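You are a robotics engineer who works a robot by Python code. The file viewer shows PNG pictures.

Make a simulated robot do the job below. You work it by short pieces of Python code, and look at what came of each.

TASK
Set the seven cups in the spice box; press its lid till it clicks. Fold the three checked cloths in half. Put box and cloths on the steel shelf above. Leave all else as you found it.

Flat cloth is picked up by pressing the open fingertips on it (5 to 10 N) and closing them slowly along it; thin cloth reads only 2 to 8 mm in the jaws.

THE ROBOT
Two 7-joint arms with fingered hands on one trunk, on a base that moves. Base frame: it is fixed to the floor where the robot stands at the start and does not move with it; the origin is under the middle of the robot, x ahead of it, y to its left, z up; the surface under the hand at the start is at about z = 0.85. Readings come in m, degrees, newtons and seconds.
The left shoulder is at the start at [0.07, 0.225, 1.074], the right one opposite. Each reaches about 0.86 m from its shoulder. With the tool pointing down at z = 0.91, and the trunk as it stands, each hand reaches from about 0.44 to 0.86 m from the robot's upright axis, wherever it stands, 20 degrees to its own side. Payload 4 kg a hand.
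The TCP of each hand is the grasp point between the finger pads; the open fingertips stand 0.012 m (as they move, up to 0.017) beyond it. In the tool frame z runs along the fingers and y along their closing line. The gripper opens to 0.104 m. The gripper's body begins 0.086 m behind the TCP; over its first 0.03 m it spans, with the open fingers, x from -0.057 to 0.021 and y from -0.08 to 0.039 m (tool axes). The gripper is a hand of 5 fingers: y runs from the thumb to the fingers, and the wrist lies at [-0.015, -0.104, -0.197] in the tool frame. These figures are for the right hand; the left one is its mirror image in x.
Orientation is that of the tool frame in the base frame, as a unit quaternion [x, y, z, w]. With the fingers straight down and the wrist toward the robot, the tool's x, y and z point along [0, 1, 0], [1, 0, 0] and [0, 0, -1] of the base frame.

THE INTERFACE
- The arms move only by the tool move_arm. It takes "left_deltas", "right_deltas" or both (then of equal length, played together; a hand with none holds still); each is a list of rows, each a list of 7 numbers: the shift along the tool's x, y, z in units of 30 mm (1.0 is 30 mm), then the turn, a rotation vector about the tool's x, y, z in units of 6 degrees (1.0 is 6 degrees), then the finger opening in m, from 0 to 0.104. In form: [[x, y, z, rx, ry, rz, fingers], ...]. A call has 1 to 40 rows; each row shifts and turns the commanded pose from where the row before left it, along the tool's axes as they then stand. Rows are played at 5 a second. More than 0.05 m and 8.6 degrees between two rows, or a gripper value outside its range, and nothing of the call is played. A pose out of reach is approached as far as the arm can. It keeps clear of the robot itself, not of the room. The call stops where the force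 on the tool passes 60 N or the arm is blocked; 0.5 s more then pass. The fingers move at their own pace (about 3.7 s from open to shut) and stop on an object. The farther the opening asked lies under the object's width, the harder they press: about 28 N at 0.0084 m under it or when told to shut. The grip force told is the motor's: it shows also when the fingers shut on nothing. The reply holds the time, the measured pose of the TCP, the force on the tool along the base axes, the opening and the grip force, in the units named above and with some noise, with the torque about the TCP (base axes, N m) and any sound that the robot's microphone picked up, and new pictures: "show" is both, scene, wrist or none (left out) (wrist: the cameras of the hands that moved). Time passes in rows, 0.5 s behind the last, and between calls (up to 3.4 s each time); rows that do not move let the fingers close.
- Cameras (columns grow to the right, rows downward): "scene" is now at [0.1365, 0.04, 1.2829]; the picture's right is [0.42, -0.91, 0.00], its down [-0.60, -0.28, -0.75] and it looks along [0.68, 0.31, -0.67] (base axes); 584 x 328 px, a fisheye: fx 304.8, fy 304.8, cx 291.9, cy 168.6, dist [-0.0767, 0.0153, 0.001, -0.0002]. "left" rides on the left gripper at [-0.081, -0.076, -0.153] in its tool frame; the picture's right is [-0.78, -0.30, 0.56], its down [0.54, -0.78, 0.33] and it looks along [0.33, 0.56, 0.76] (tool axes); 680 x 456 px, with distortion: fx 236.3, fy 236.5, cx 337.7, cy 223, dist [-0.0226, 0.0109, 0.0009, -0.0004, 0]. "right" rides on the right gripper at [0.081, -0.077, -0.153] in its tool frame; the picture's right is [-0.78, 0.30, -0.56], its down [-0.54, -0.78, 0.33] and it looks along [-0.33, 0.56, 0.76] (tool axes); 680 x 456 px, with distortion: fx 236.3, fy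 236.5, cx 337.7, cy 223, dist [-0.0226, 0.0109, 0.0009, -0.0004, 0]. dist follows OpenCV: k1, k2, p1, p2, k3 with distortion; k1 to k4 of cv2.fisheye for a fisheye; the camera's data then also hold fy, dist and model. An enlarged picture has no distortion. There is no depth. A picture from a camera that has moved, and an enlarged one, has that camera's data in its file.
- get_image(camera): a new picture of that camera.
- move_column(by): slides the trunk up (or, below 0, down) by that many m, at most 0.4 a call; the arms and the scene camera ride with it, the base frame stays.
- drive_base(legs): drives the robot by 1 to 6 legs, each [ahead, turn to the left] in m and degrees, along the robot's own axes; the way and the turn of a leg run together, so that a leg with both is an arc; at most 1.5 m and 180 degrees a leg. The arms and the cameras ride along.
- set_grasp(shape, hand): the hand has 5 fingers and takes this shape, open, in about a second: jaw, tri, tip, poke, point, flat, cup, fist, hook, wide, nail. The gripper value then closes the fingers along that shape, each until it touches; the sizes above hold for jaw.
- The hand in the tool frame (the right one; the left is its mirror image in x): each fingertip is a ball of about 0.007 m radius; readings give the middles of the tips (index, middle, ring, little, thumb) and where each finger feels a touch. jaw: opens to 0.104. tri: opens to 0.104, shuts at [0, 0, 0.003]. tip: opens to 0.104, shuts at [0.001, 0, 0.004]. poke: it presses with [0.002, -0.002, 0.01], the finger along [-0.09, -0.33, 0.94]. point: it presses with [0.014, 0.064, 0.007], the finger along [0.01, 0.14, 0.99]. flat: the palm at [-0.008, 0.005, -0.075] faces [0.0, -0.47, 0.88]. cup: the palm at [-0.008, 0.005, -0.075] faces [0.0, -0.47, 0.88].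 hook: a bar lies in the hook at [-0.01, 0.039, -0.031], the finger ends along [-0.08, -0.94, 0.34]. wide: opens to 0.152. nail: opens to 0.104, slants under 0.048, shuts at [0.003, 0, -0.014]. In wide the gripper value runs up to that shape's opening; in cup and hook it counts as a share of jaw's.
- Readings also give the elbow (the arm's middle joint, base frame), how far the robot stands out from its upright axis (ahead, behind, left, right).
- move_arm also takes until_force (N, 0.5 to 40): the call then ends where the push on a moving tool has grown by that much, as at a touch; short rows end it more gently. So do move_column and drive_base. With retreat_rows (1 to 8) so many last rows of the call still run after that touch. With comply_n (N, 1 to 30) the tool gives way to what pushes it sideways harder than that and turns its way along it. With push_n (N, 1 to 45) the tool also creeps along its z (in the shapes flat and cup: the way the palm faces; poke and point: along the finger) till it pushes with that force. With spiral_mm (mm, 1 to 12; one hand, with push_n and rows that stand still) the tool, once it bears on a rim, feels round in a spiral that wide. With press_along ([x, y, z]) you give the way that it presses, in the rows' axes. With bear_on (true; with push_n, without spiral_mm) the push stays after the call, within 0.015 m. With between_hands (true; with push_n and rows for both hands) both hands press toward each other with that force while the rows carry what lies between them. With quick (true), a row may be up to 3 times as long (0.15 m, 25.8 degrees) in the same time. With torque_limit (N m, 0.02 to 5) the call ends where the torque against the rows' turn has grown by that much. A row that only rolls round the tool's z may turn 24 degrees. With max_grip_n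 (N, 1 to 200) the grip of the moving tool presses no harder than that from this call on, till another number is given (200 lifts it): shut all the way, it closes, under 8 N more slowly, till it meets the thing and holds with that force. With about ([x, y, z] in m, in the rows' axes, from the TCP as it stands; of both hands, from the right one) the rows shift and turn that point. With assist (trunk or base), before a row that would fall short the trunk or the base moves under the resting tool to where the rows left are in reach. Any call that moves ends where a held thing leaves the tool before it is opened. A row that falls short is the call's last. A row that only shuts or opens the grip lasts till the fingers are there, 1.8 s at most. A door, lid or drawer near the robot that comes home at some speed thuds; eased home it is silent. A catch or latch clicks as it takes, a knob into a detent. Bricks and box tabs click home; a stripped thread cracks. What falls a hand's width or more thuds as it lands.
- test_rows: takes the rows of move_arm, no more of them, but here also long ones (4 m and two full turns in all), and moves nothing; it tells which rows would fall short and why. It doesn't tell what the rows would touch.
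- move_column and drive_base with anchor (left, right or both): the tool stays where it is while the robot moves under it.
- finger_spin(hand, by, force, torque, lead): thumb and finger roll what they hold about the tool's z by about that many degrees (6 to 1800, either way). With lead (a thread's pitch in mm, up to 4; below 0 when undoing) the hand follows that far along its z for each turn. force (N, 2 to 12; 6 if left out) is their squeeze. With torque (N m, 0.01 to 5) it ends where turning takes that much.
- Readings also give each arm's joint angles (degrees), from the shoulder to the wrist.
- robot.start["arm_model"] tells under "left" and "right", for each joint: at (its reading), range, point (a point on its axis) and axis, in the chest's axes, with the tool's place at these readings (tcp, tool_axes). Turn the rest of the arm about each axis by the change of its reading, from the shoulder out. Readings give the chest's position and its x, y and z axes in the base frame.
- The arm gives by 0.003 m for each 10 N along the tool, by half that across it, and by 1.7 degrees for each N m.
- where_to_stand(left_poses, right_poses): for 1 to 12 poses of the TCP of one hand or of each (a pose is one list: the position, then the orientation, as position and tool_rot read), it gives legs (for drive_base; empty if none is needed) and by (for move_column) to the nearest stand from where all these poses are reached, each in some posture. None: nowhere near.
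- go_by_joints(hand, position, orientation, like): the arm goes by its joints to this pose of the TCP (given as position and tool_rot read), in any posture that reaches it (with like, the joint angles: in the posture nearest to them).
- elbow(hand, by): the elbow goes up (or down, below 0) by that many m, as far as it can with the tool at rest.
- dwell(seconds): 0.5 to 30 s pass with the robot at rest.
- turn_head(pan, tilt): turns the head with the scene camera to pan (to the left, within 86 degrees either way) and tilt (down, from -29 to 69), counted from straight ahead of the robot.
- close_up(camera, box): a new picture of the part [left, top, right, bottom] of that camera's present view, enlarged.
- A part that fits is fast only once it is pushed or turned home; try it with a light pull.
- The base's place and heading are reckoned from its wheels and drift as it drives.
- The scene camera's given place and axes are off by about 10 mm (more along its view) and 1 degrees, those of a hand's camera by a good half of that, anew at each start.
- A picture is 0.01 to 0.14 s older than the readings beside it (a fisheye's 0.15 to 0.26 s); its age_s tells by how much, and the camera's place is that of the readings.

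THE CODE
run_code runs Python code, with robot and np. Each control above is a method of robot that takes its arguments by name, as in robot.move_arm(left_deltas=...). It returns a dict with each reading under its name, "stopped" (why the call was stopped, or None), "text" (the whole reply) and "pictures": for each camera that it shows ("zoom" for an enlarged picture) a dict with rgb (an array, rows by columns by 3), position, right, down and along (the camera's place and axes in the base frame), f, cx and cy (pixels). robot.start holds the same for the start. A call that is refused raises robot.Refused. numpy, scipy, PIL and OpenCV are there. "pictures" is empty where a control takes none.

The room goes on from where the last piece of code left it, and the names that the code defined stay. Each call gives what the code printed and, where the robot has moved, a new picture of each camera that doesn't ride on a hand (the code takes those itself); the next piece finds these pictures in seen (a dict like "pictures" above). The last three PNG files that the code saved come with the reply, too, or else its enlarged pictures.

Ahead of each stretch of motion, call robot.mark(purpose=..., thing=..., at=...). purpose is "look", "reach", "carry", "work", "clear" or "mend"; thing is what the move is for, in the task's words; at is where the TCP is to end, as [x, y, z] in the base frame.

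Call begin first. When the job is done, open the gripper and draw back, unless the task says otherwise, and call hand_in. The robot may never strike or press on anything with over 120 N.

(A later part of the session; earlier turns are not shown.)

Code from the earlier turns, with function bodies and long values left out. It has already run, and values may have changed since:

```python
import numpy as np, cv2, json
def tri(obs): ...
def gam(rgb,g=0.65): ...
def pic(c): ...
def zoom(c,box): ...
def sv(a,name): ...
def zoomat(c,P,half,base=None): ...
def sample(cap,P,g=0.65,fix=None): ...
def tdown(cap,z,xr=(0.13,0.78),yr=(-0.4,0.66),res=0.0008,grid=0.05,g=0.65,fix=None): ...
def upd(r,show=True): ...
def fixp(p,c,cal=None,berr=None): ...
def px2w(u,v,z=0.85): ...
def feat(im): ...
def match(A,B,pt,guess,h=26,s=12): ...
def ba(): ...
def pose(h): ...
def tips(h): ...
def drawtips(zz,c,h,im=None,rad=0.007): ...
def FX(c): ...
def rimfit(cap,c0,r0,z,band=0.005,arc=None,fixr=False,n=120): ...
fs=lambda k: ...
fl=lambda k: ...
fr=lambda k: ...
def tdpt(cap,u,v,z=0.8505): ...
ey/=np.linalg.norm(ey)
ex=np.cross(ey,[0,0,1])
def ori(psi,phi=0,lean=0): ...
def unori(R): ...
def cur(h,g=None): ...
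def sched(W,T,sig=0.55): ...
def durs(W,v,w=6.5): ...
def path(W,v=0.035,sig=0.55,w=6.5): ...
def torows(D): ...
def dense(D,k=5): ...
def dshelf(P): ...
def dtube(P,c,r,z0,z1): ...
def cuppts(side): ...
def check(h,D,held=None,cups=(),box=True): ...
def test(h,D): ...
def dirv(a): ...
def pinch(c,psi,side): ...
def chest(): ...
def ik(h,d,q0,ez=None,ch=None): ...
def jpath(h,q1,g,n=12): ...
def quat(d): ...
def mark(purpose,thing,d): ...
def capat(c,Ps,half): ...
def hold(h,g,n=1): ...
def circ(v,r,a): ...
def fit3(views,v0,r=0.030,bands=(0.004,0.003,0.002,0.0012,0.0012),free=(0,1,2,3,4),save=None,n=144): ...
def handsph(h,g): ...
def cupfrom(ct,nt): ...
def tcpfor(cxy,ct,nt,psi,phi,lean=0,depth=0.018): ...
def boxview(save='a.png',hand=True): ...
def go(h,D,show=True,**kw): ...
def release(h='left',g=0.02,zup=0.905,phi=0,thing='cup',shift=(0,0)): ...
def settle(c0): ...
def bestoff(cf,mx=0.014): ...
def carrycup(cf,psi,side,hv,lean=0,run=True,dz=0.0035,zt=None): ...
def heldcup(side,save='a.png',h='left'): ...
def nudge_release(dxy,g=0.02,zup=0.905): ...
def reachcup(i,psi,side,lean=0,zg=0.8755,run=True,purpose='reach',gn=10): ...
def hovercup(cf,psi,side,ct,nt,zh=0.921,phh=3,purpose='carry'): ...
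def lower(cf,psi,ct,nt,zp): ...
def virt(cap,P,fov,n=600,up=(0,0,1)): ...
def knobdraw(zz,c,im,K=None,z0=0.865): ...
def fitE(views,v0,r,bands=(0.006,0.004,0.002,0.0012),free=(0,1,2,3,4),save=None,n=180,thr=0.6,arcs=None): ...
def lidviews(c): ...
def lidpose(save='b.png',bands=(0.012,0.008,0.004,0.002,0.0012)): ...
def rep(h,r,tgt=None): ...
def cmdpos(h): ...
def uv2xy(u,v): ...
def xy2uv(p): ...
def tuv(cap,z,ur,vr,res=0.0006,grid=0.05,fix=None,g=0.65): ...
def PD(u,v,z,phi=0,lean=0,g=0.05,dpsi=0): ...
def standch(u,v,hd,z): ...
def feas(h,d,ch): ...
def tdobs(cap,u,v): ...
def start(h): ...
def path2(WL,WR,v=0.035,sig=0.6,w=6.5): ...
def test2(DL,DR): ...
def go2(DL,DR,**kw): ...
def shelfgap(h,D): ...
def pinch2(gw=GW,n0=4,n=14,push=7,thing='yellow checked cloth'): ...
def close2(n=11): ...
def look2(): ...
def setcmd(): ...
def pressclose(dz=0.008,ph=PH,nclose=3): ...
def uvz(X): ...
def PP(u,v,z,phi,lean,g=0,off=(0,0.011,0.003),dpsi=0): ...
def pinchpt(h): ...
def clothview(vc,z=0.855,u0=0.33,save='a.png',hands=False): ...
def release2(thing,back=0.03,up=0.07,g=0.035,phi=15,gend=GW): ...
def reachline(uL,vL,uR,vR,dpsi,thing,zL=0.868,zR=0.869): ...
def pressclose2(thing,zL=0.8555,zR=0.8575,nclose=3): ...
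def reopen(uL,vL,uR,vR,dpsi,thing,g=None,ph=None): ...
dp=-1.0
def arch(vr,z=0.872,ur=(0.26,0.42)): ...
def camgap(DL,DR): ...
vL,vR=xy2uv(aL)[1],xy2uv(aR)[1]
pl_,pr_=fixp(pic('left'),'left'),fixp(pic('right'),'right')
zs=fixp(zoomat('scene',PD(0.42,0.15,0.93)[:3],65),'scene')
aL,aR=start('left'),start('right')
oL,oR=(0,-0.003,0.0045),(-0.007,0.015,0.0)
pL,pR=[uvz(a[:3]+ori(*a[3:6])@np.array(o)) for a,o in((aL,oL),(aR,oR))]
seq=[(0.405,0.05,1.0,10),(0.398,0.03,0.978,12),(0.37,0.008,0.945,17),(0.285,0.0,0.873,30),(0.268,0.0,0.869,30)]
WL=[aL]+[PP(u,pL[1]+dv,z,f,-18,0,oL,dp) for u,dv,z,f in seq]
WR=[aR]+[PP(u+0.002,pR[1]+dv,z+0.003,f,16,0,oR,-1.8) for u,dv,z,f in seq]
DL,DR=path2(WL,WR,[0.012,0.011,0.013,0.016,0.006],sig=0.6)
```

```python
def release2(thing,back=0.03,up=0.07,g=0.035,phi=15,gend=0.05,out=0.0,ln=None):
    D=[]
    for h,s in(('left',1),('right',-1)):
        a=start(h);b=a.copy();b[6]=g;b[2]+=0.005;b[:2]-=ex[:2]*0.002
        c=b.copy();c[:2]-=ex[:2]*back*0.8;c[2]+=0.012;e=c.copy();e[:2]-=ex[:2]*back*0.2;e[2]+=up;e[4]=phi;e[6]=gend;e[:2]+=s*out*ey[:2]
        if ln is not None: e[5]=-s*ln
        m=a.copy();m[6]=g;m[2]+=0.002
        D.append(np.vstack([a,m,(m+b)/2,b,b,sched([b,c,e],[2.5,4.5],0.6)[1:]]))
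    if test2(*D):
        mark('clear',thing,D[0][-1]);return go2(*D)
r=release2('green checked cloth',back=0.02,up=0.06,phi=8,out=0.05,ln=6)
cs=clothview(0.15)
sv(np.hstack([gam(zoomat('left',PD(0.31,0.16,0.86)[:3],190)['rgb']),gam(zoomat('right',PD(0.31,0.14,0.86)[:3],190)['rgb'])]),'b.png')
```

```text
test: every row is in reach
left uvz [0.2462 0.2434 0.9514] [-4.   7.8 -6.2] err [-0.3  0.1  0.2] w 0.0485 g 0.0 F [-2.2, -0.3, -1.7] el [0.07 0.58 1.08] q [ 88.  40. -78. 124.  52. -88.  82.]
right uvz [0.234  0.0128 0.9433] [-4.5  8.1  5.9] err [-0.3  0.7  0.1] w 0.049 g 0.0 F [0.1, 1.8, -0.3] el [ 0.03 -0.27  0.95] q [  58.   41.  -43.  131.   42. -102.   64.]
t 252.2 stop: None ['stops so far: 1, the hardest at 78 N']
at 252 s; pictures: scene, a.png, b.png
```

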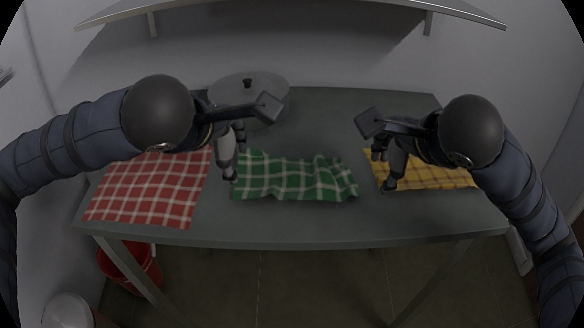

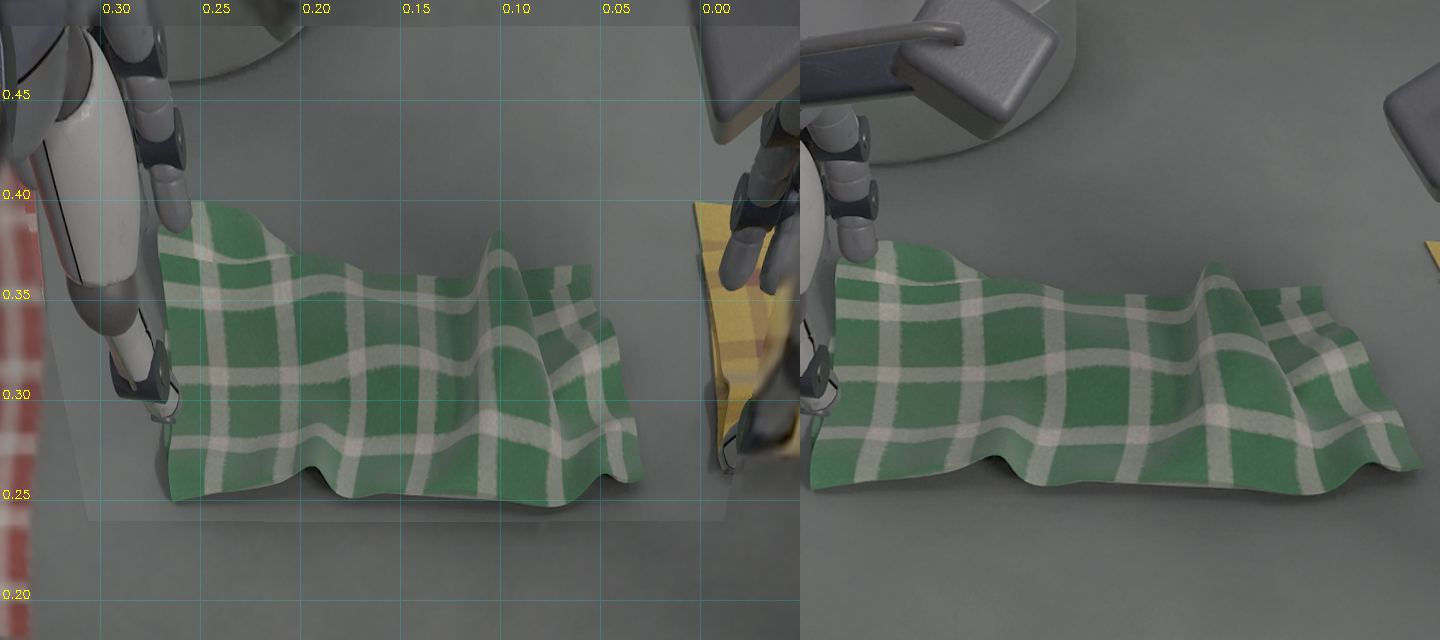

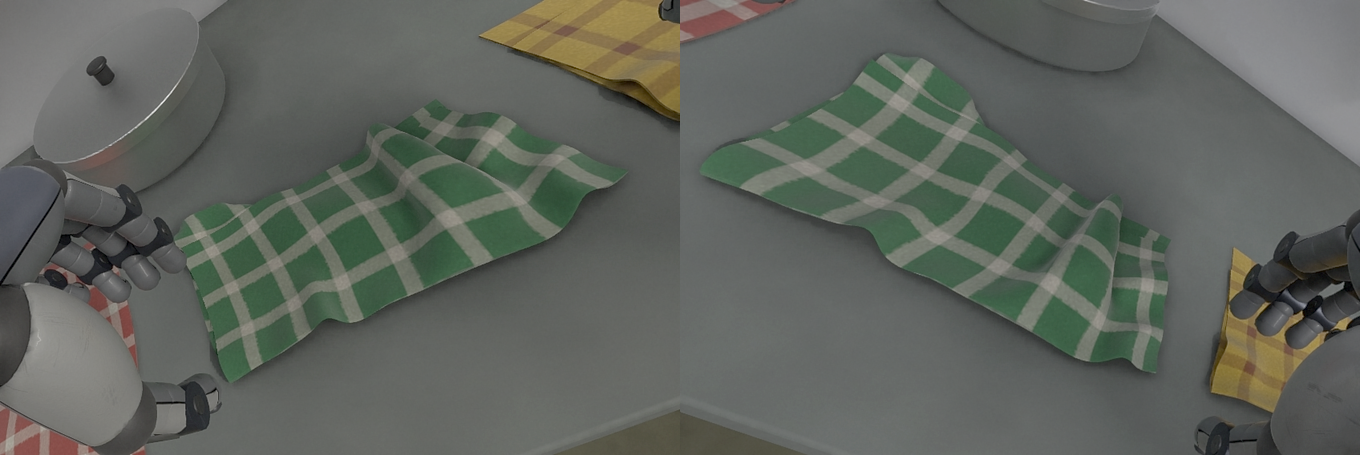

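```python
def trio(u,v,z,half=0.05,res=0.00025):
    P=PD(u,v,z)[:3];out=[]
    for c,hf in(('scene',26),('left',110),('right',110)):
        try: out.append(tuv(capat(c,[P],hf),z,(u-half,u+half),(v-half,v+half),res,grid=0.01))
        except Exception as e: out.append(np.zeros((int(round(2*half/res)),)*2+(3,),np.uint8))
    h=min(o.shape[0] for o in out);return np.hstack([o[:h,:h] for o in out])
sv(trio(0.27,0.24,0.856),'a.png');sv(trio(0.27,0.06,0.856),'b.png')
sv(np.hstack([gam(zoomat('scene',PD(0.26,0.23,0.856)[:3],22)['rgb']),gam(zoomat('scene',PD(0.26,0.06,0.856)[:3],22)['rgb'])]),'c.png')
```

```text
at 252 s; pictures: a.png, b.png, c.png
```

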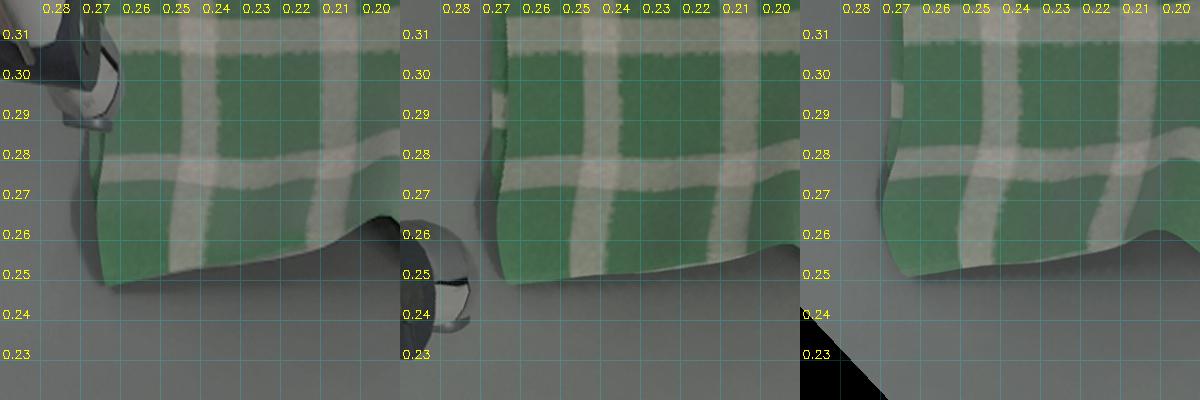

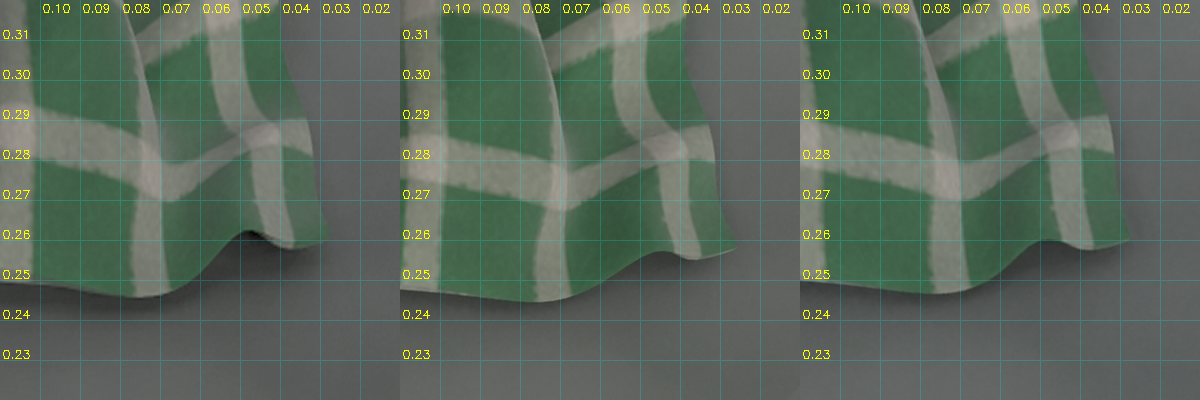

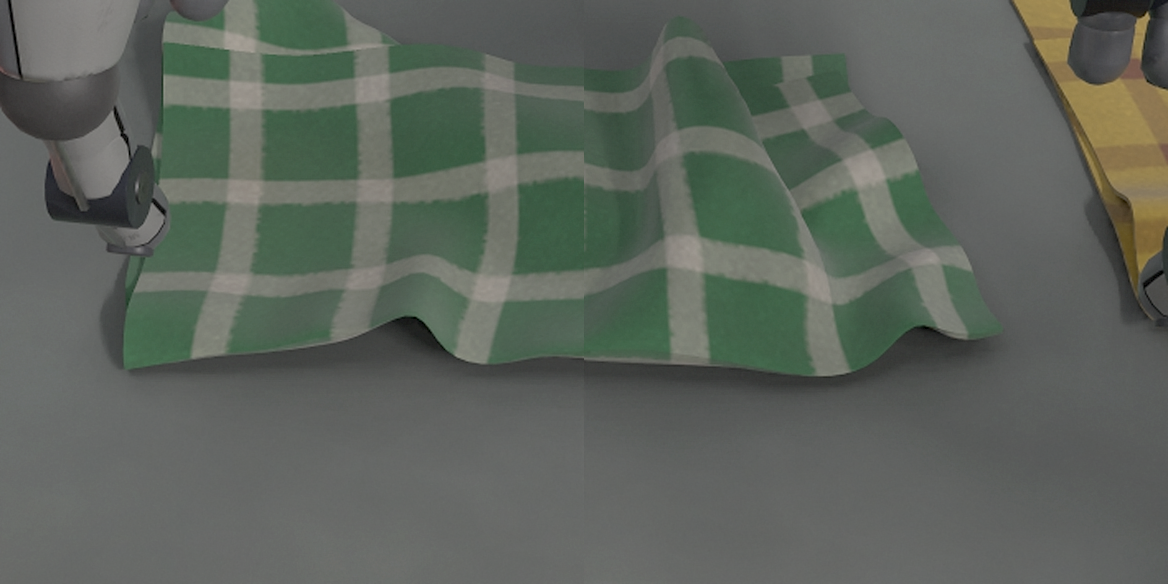

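```python
def regrasp(cL,cR,thing,g=0.033,yaw=8,ln=3,ph=3,purpose='reach',rot=0,zL=0.859,zR=0.8615,close=True):
    D=[];W=[]
    for h,s,c,z in(('left',1,cL,zL),('right',-1,cR,zR)):
        dps=rot-s*yaw;t=np.array(c)+(g/2-0.003)*dirv(dps)
        W.append([start(h),PD(*t,0.893,ph+1,-s*ln,g,dps),PD(*t,0.871,ph,-s*ln,g,dps),PD(*t,z,ph,-s*ln,g,dps)])
    DL,DR=path2(*W,[0.028,0.011,0.004],sig=0.6);print(len(DL),shelfgap('left',DL),shelfgap('right',DR),camgap(DL,DR))
    if test2(DL,DR) and camgap(DL,DR)>0.05:
        mark(purpose,thing,DL[-1]);return go2(DL,DR)
def shut2(gn=12,n=3):
    D=[]
    for h in('left','right'):
        a=start(h);c=a.copy();c[6]=0;D.append(np.array([a]+[c]*n))
    r=go2(*D,max_grip_n=gn);print(r['left_fingertips'],r['right_fingertips']);return r
def look3():
    pl,pr=pose('left')[0],pose('right')[0]
    sv(gam(zoomat('scene',(pl+pr)/2,75)['rgb']),'a.png')
    sv(np.hstack([gam(zoomat('left',pl,90)['rgb']),gam(zoomat('right',pr,90)['rgb'])]),'b.png')
    o=[]
    for c,P in(('right',pl),('left',pr)):
        try: o.append(gam(zoomat(c,P,60)['rgb']))
        except Exception: pass
    if o: sv(np.hstack(o),'c.png')
r=regrasp((0.2515,0.243),(0.255,0.051),'green checked cloth',purpose='mend')
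if r and not r['stopped']: r=shut2()
look3()
```

```text
12 0.1836 0.1987 0.0675
test: every row is in reach
left uvz [0.2645 0.2403 0.8629] [-11.2   3.3  -3.2] err [-0.4 -0.8  3.9] w 0.0338 g 0.0 F [-2.1, 0.8, 9.4] el [0.07 0.58 1.04] q [ 81.  39. -84. 117.  47. -76.  73.]
right uvz [0.2678 0.0532 0.8646] [5.1 3.1 3. ] err [-0.5  0.3  3.1] w 0.0346 g 0.0 F [1.0, 0.8, 6.2] el [ 0.04 -0.24  0.92] q [ 54.  36. -51. 118.  38. -91.  53.]
t 254.9 stop: None ['left_touch: [-, -, -, -, [-0.0032, -0.0275, 0.0126]]', 'right_touch: [-, -, -, -, [0.0042, -0.0274, 0.0127]]', 'stops so far: 1, the hardest at 78 N']
left uvz [0.2645 0.2403 0.8636] [-11.2   3.6  -3.1] err [-0.4 -0.8  4.6] w 0.0 g 11.7 F [-2.2, -0.9, 6.5] el [0.07 0.58 1.04] q [ 81.  39. -84. 117.  47. -76.  73.]
right uvz [0.2677 0.0534 0.8652] [5.1 3.2 3.1] err [-0.6  0.5  3.7] w 0.0 g 11.9 F [-0.4, 0.9, 6.4] el [ 0.04 -0.24  0.92] q [ 54.  36. -51. 118.  38. -91.  54.]
t 257.3 stop: None ['stops so far: 1, the hardest at 78 N']
[[-0.0085, 0.0028, 0.0025], [0.0098, 0.0121, 0.0035], [0.0285, -0.0004, 0.0011], [0.0423, 0.0003, -0.0121], [-0.0011, -0.0089, 0.0037]] [[0.0081, 0.005, 0.0057], [-0.0113, 0.009, 0.003], [-0.0279, 0.0004, 0.0001], [-0.0427, 0.0031, -0.0117], [0.0005, -0.0068, 0.0038]]
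at 257 s; pictures: scene, a.png, b.png, c.png
```

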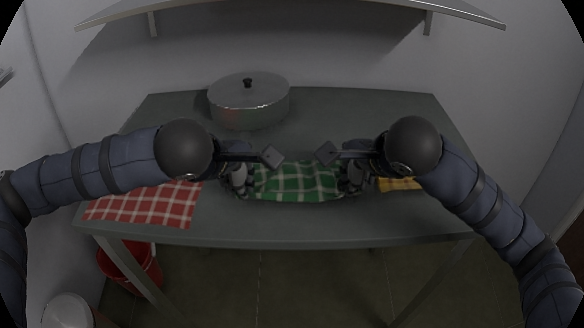

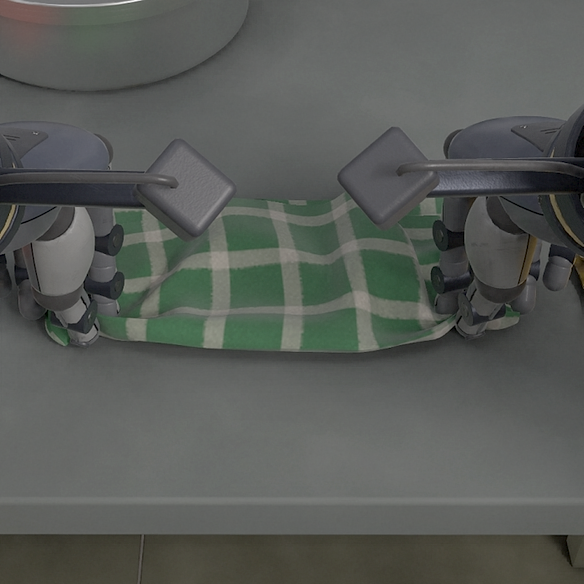

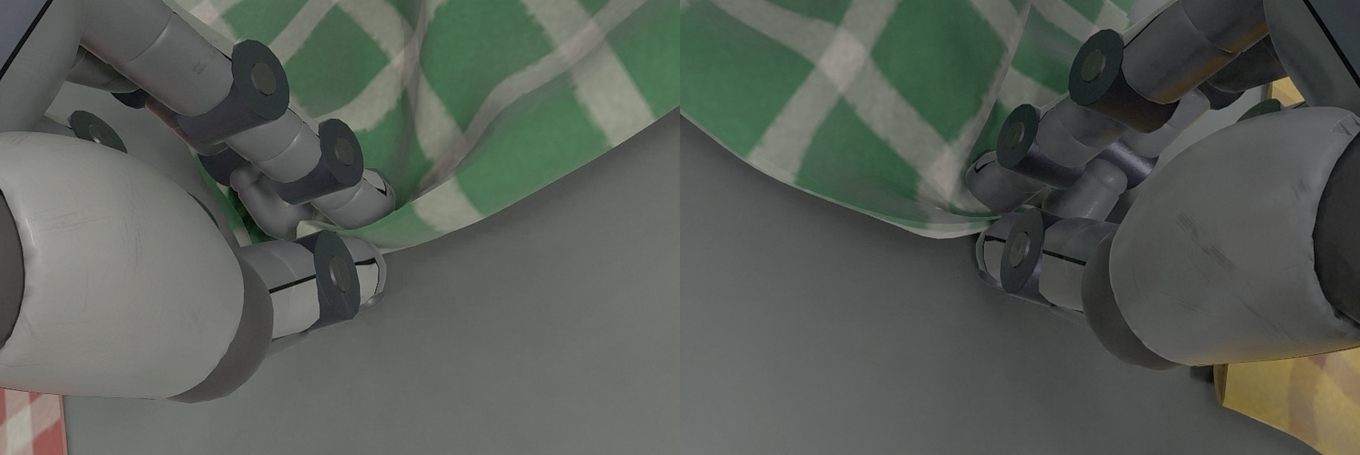

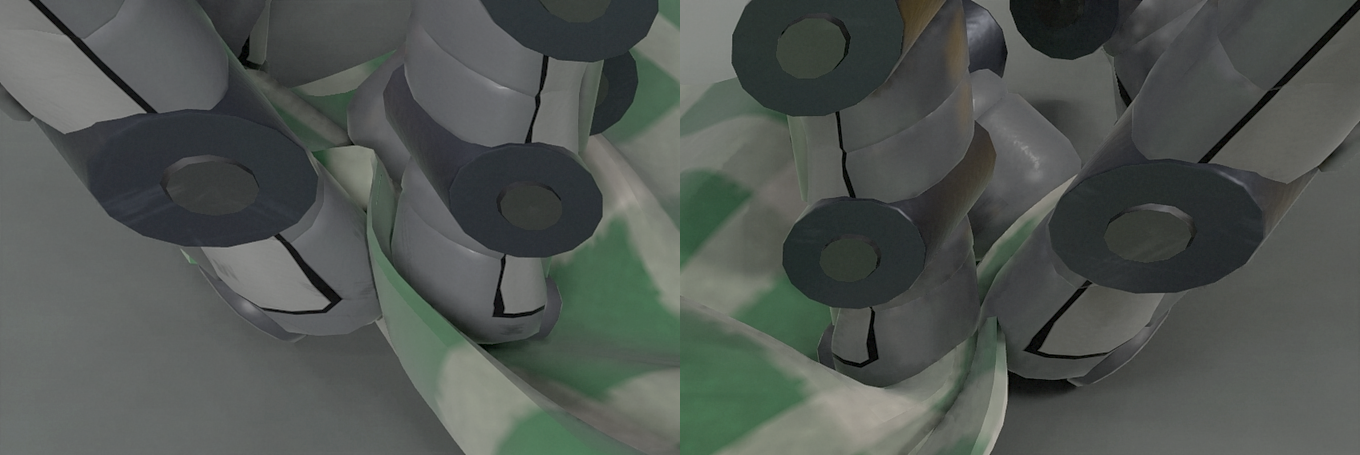

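```python
aL,aR=start('left'),start('right');vc=0.152
WL=[aL,PD(0.268,0.243,0.885,3,-3,0,-6),PD(0.30,vc+0.101,0.96,5,-5,0,-2),PD(0.395,vc+0.104,1.015,10,-5,0,0)]
WR=[aR,PD(0.270,0.052,0.887,3,3,0,6),PD(0.30,vc-0.101,0.962,5,5,0,2),PD(0.395,vc-0.104,1.017,10,5,0,0)]
DL,DR=path2(WL,WR,[0.009,0.014,0.015],sig=0.9);print(len(DL),shelfgap('left',DL),shelfgap('right',DR),camgap(DL,DR))
def hangview(P):
    sv(gam(zoomat('scene',P,68)['rgb']),'a.png');sv(np.hstack([gam(pic('left')['rgb']),gam(pic('right')['rgb'])]),'b.png')
if test2(DL,DR):
    mark('mend','green checked cloth',DL[-1]);r=go2(DL,DR);hangview(PD(0.40,vc,0.94)[:3])
```

```text
21 0.0446 0.0427 0.0648
test: every row is in reach
left uvz [0.3944 0.2524 1.0155] [-3.2  9.7 -5.1] err [-0.8 -3.5  0.5] w 0.0 g 12.4 F [-2.1, -7.4, -1.4] el [0.09 0.54 1.1 ] q [ 94.  30. -76.  90.  56. -77.  60.]
right uvz [0.3943 0.0511 1.0169] [-2.9  9.8  5. ] err [-0.5  3.1 -0.1] w 0.0 g 12.2 F [0.1, 8.3, 0.1] el [ 0.11 -0.19  1.01] q [ 76.  24. -48.  92.  40. -92.  47.]
t 261.8 stop: None ['stops so far: 1, the hardest at 78 N']
at 263 s; pictures: scene, a.png, b.png
```

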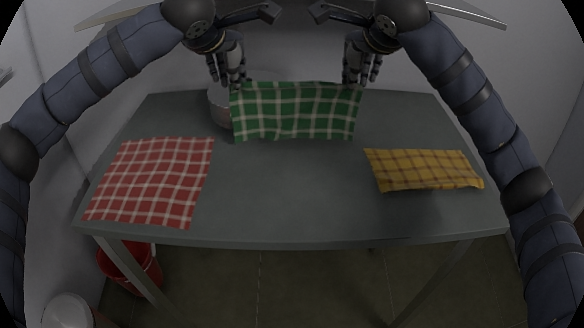

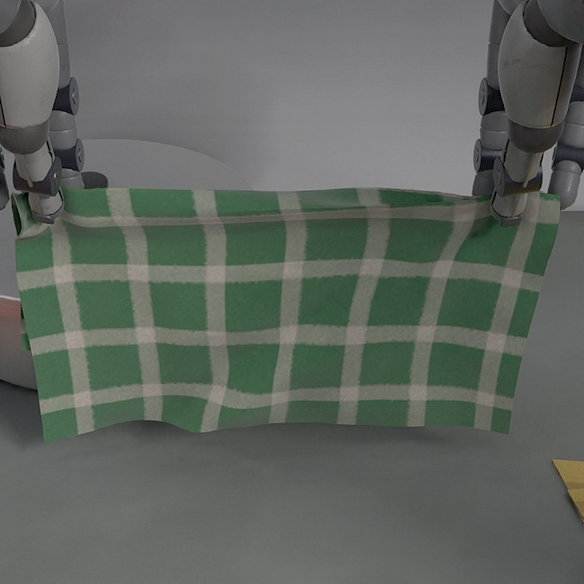

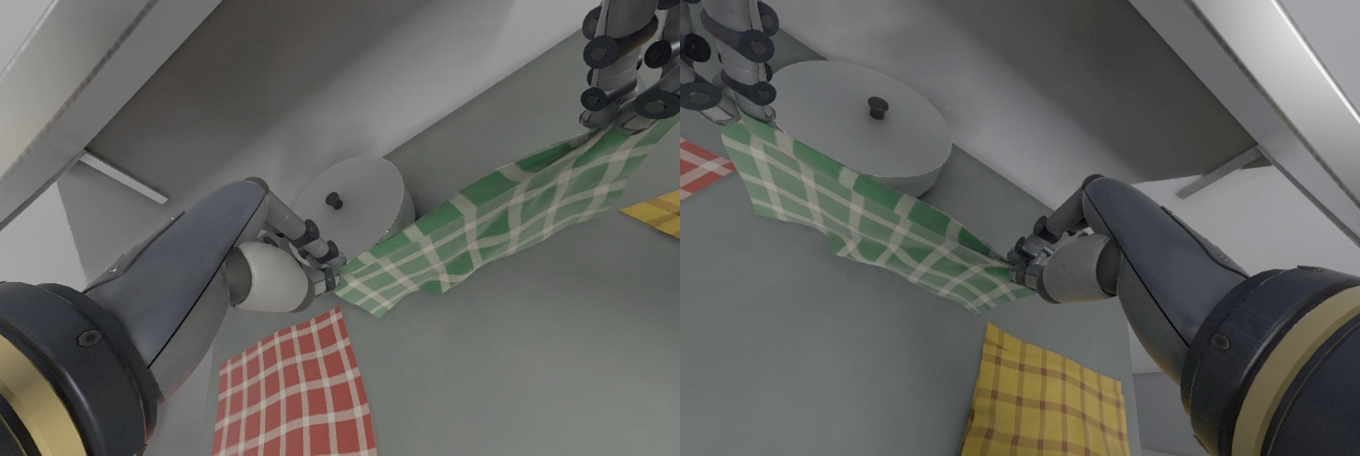

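```python
za,zb=zoomat('scene',PD(0.40,0.26,0.95)[:3],38),zoomat('scene',PD(0.40,0.04,0.95)[:3],38)
sv(np.hstack([gam(za['rgb']),gam(zb['rgb'])]),'a.png')
zc,zd=zoom('left',[300,230,440,330]),zoom('right',[250,235,370,325])
sv(np.hstack([gam(zc['rgb']),gam(zd['rgb'])]),'b.png')
pl_,pr_=fixp(pic('left'),'left'),fixp(pic('right'),'right');zs=fixp(zoomat('scene',PD(0.40,vc,0.94)[:3],68),'scene')
for nm,o in(('bottom L',[(pl_,(378,317)),(pr_,(74,215)),(zs,(43,443))]),('bottom R',[(pl_,(616,207)),(pr_,(297,313)),(zs,(509,433))])):
    X,e=tri(o);print(nm,uvz(X),np.round(e,4))
```

```text
bottom L [0.3974 0.2786 0.8681] [0.0012 0.0008 0.0006]
bottom R [0.3938 0.0267 0.8829] [0.0074 0.0037 0.0057]
at 263 s; pictures: a.png, b.png
```

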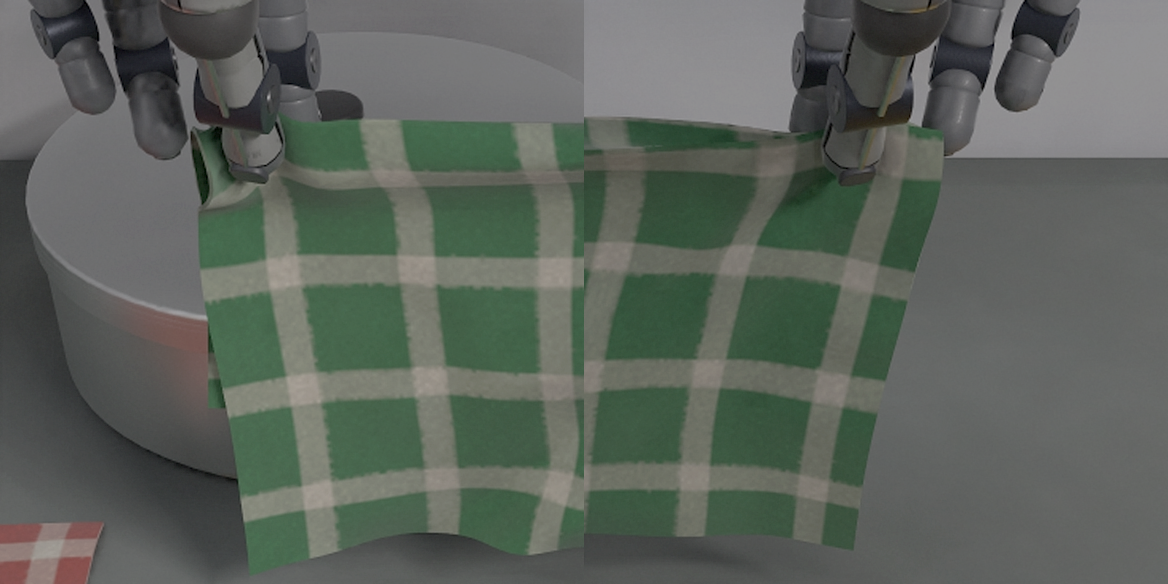

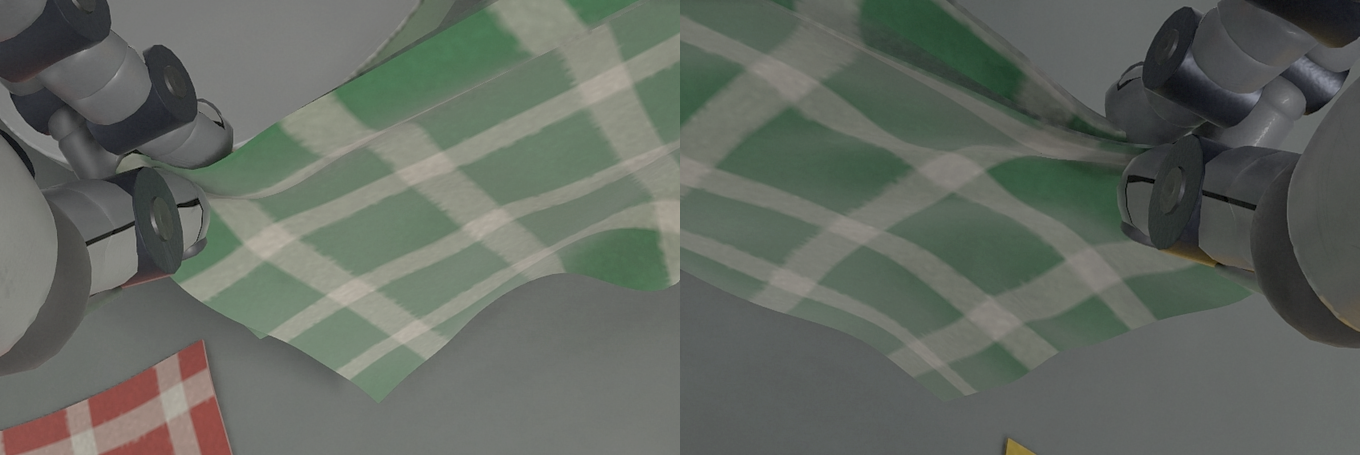

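```python
import inspect
hangview(PD(0.395,0.152,0.94)[:3])
```

```text
at 263 s; pictures: a.png, b.png
```

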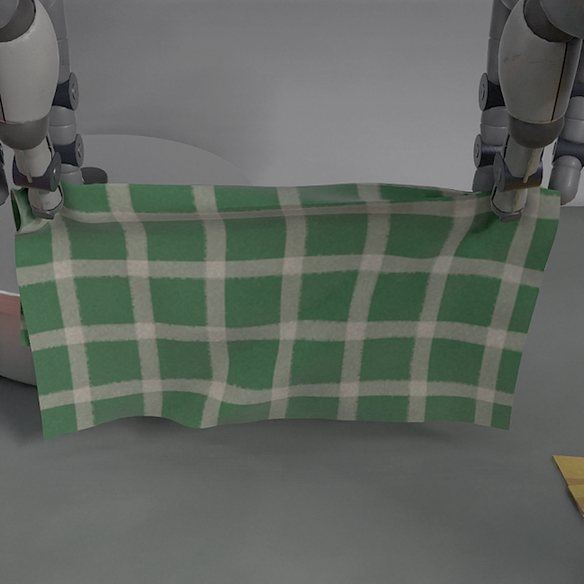

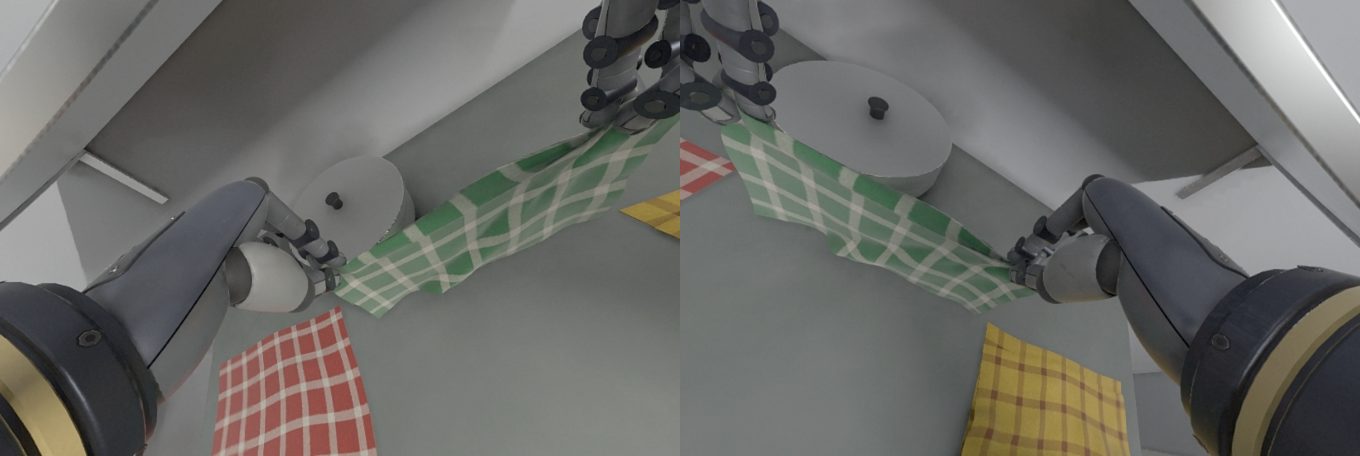

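```python
def tvz(cap,u,vr,zr,res=0.0004,grid=0.02,g=0.65):
    zs=np.arange(zr[1],zr[0],-res);vs=np.arange(vr[1],vr[0],-res);Z,V_=np.meshgrid(zs,vs,indexing='ij')
    P=u*ex+V_[...,None]*ey;P[...,2]=Z
    im=sample(cap,P,g,FX(cap['cam']))
    ov=im.copy()
    for x in np.arange(np.ceil(zr[0]/grid)*grid,zr[1],grid):
        r=int(round((zr[1]-x)/res));cv2.line(ov,(0,r),(im.shape[1],r),(0,255,255),1)
        for k in (im,ov): cv2.putText(k,f'{x:.2f}',(2,r-2),0,0.4,(255,255,0),1)
    for y in np.arange(np.ceil(vr[0]/grid)*grid,vr[1],grid):
        c=int(round((vr[1]-y)/res));cv2.line(ov,(c,0),(c,im.shape[0]),(0,255,255),1)
        for k in (im,ov): cv2.putText(k,f'{y:.2f}',(c+2,12),0,0.35,(255,255,0),1)
    return cv2.addWeighted(im,0.8,ov,0.2,0)
cs=capat('scene',[PD(0.395,v,z)[:3] for v in(0.06,0.15,0.25) for z in(0.9,0.99)],32)
sv(tvz(cs,0.397,(-0.01,0.32),(0.85,1.05),0.0003),'a.png')
sv(np.hstack([gam(zoomat('scene',PD(0.397,0.275,0.97)[:3],30)['rgb']),gam(zoomat('scene',PD(0.397,0.03,0.97)[:3],30)['rgb'])]),'b.png')
```

```text
at 263 s; pictures: a.png, b.png
```

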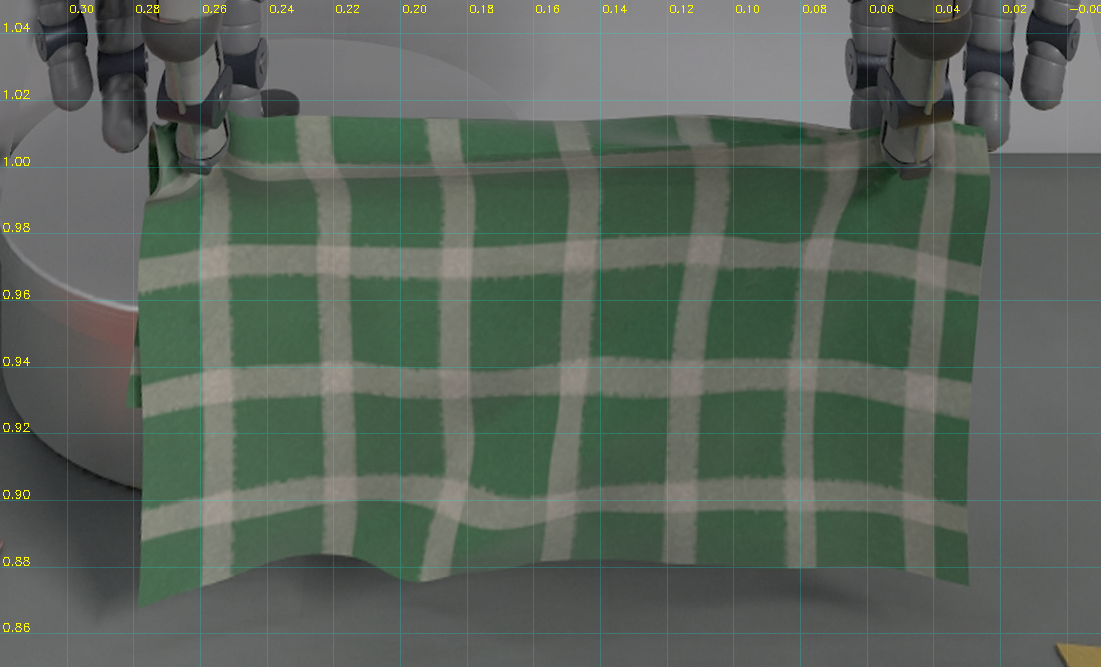

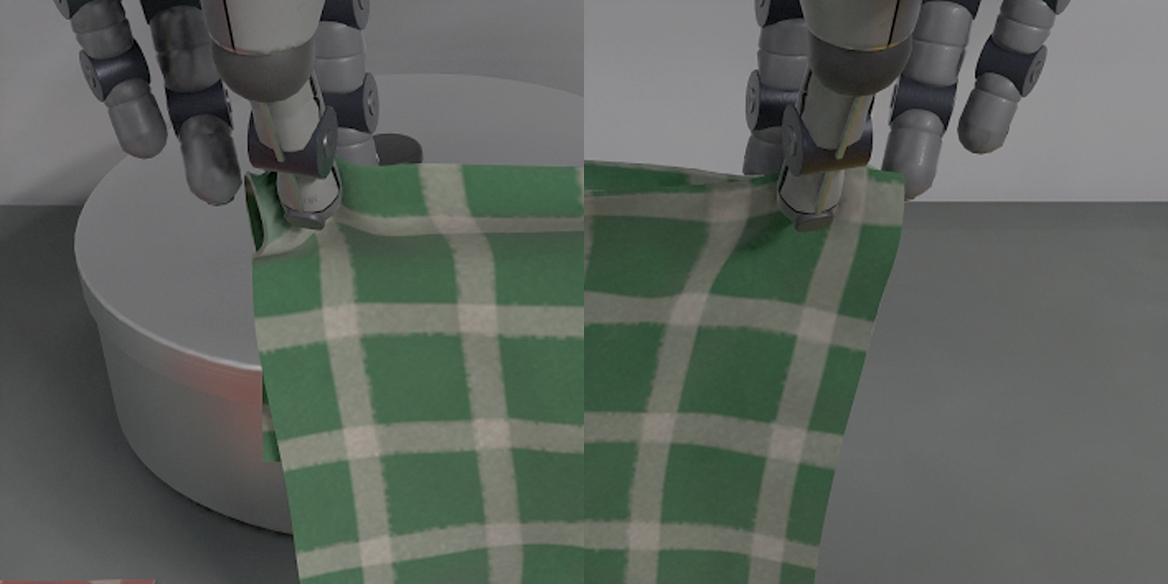

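```python
vL,vR=0.2505,0.0545
WL=[start('left'),PD(0.378,vL,0.981,10,-5,0),PD(0.393,vL,0.953,12,-5,0),PD(0.350,vL,0.908,22,-5,0),PD(0.307,vL,0.870,30,-5,0)]
WR=[start('right'),PD(0.378,vR,0.983,10,5,0),PD(0.381,vR,0.971,12,5,0),PD(0.330,vR,0.918,22,5,0),PD(0.279,vR,0.871,30,5,0)]
DL,DR=path2(WL,WR,[0.011,0.009,0.014,0.012],sig=0.6)
print(len(DL),shelfgap('left',DL),shelfgap('right',DR),camgap(DL,DR),check('left',DL))
if test2(DL,DR):
    mark('work','green checked cloth',DL[-1]);r=go2(DL,DR,max_grip_n=12)
    cs=clothview(0.15)
    sv(np.hstack([gam(pic('left')['rgb']),gam(pic('right')['rgb'])]),'b.png')
```

```text
22 0.0446 0.0427 0.0619 {'shelf': 0.0446, 'wall': 0.2536, 'hand-box': 0.0648, 'low': 0.8569}
test: every row is in reach
left uvz [0.3061 0.25   0.8707] [-3.  29.9 -5.2] err [-0.9 -0.5  0.7] w 0.0 g 11.7 F [-0.4, -2.3, 0.7] el [0.05 0.59 1.  ] q [ 73.  41. -88. 122.   7. -77.  91.]
right uvz [0.2786 0.0549 0.8705] [-3.1 29.8  5.1] err [-0.3  0.4 -0.5] w 0.0 g 12.2 F [0.1, 3.9, 1.0] el [ 0.   -0.26  0.89] q [ 44.  39. -59. 129.   0. -82.  70.]
t 267.1 stop: None ['stops so far: 1, the hardest at 78 N']
at 267 s; pictures: scene, a.png, b.png
```

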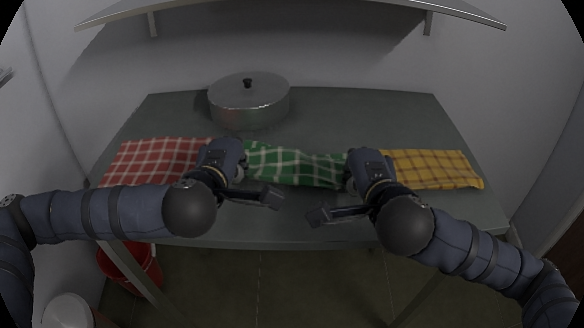

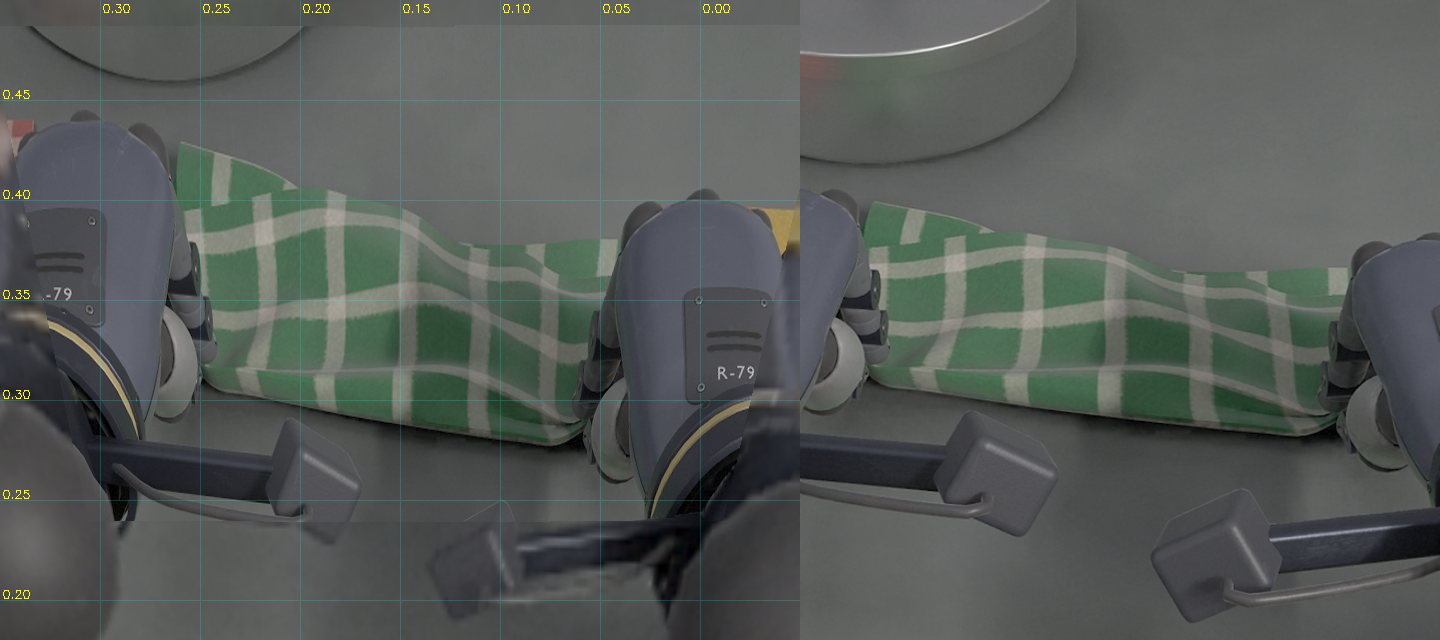

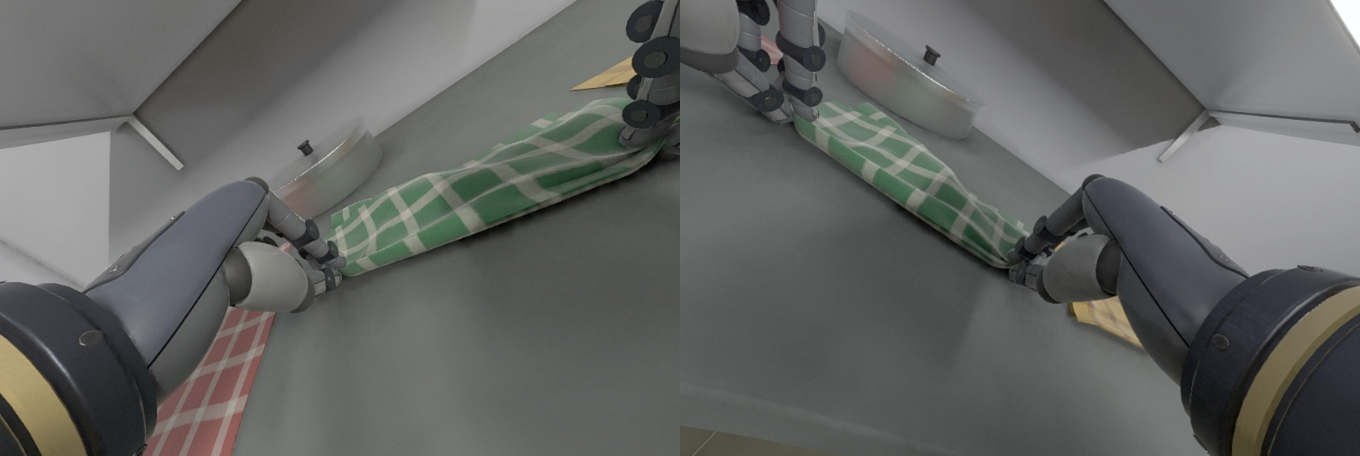

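```python
sv(np.hstack([gam(zoomat('scene',PD(0.36,0.20,0.86)[:3],34)['rgb']),gam(zoomat('scene',PD(0.35,0.09,0.86)[:3],34)['rgb'])]),'a.png')
sv(np.vstack([gam(zoomat('left',PD(0.33,0.12,0.86)[:3],150)['rgb']),gam(zoomat('right',PD(0.34,0.17,0.86)[:3],150)['rgb'])]),'b.png')
```

```text
at 267 s; pictures: a.png, b.png
```

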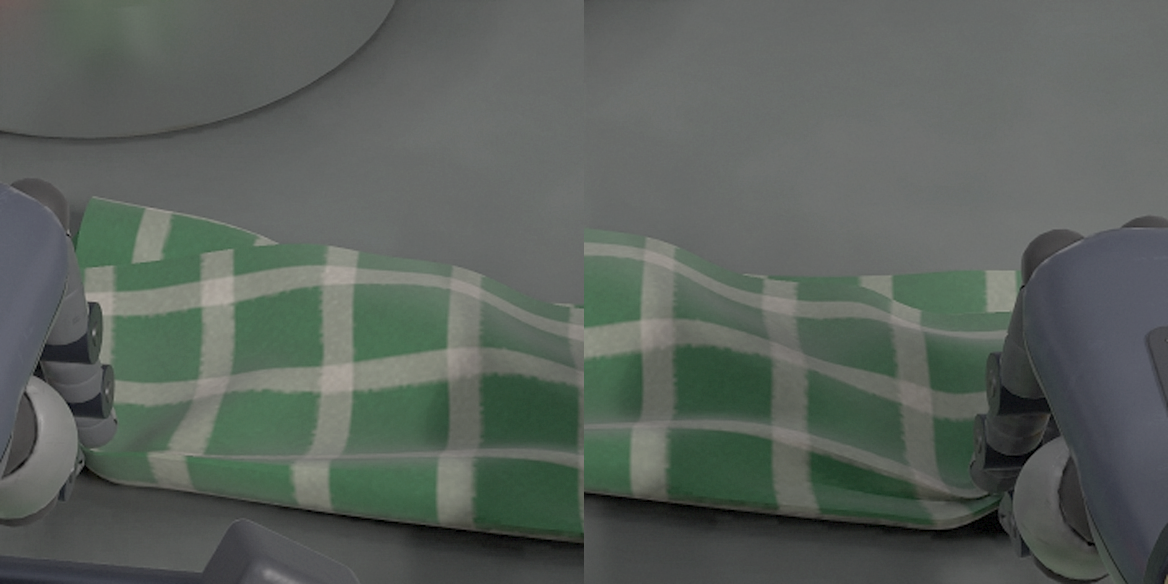

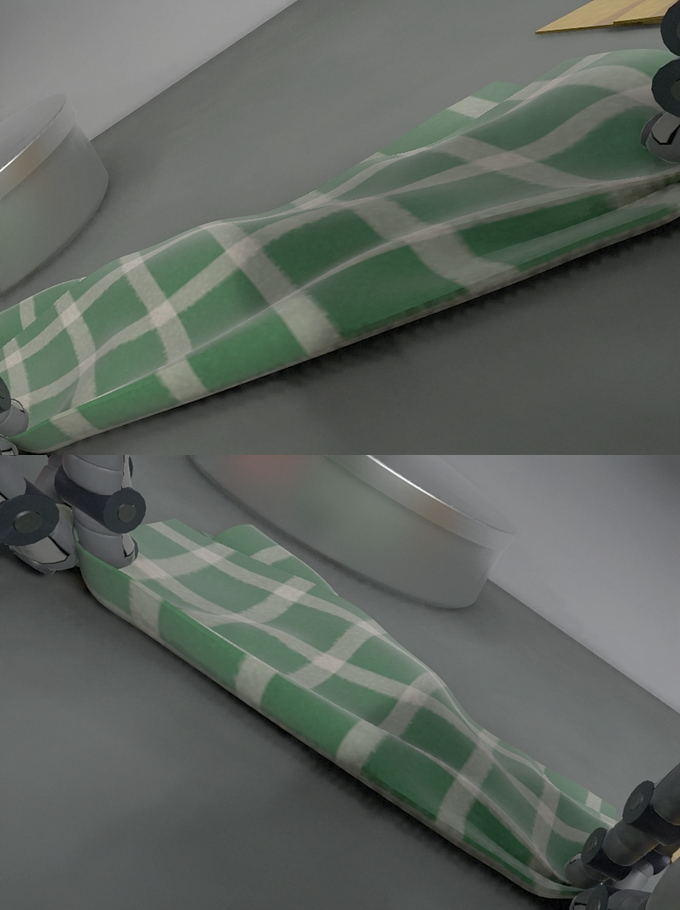

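```python
WL=[start('left'),PD(0.262,vL+0.001,0.868,24,-5,0)]
WR=[start('right'),PD(0.243,vR-0.001,0.869,24,5,0)]
DL,DR=path2(WL,WR,[0.011],sig=0.6)
print(len(DL),camgap(DL,DR))
if test2(DL,DR):
    mark('work','green checked cloth',DL[-1]);r=go2(DL,DR,max_grip_n=12)
    cs=clothview(0.15,u0=0.31)
    sv(np.vstack([gam(zoomat('left',PD(0.29,0.12,0.86)[:3],170)['rgb']),gam(zoomat('right',PD(0.30,0.17,0.86)[:3],170)['rgb'])]),'b.png')
```

```text
8 0.0663
test: every row is in reach
left uvz [0.2615 0.251  0.8684] [-3.2 24.1 -5. ] err [-0.5 -0.5  0.4] w 0.0 g 11.7 F [0.2, -3.0, -0.9] el [0.05 0.59 1.  ] q [ 74.  42. -88. 129.  14. -83.  91.]
right uvz [0.2425 0.0543 0.8692] [-3.1 24.2  5. ] err [-0.4  0.8  0.2] w 0.0 g 11.9 F [1.0, 3.4, 1.5] el [-0.   -0.26  0.89] q [ 44.  39. -57. 134.   6. -89.  69.]
t 268.7 stop: None ['stops so far: 1, the hardest at 78 N']
at 269 s; pictures: scene, a.png, b.png
```

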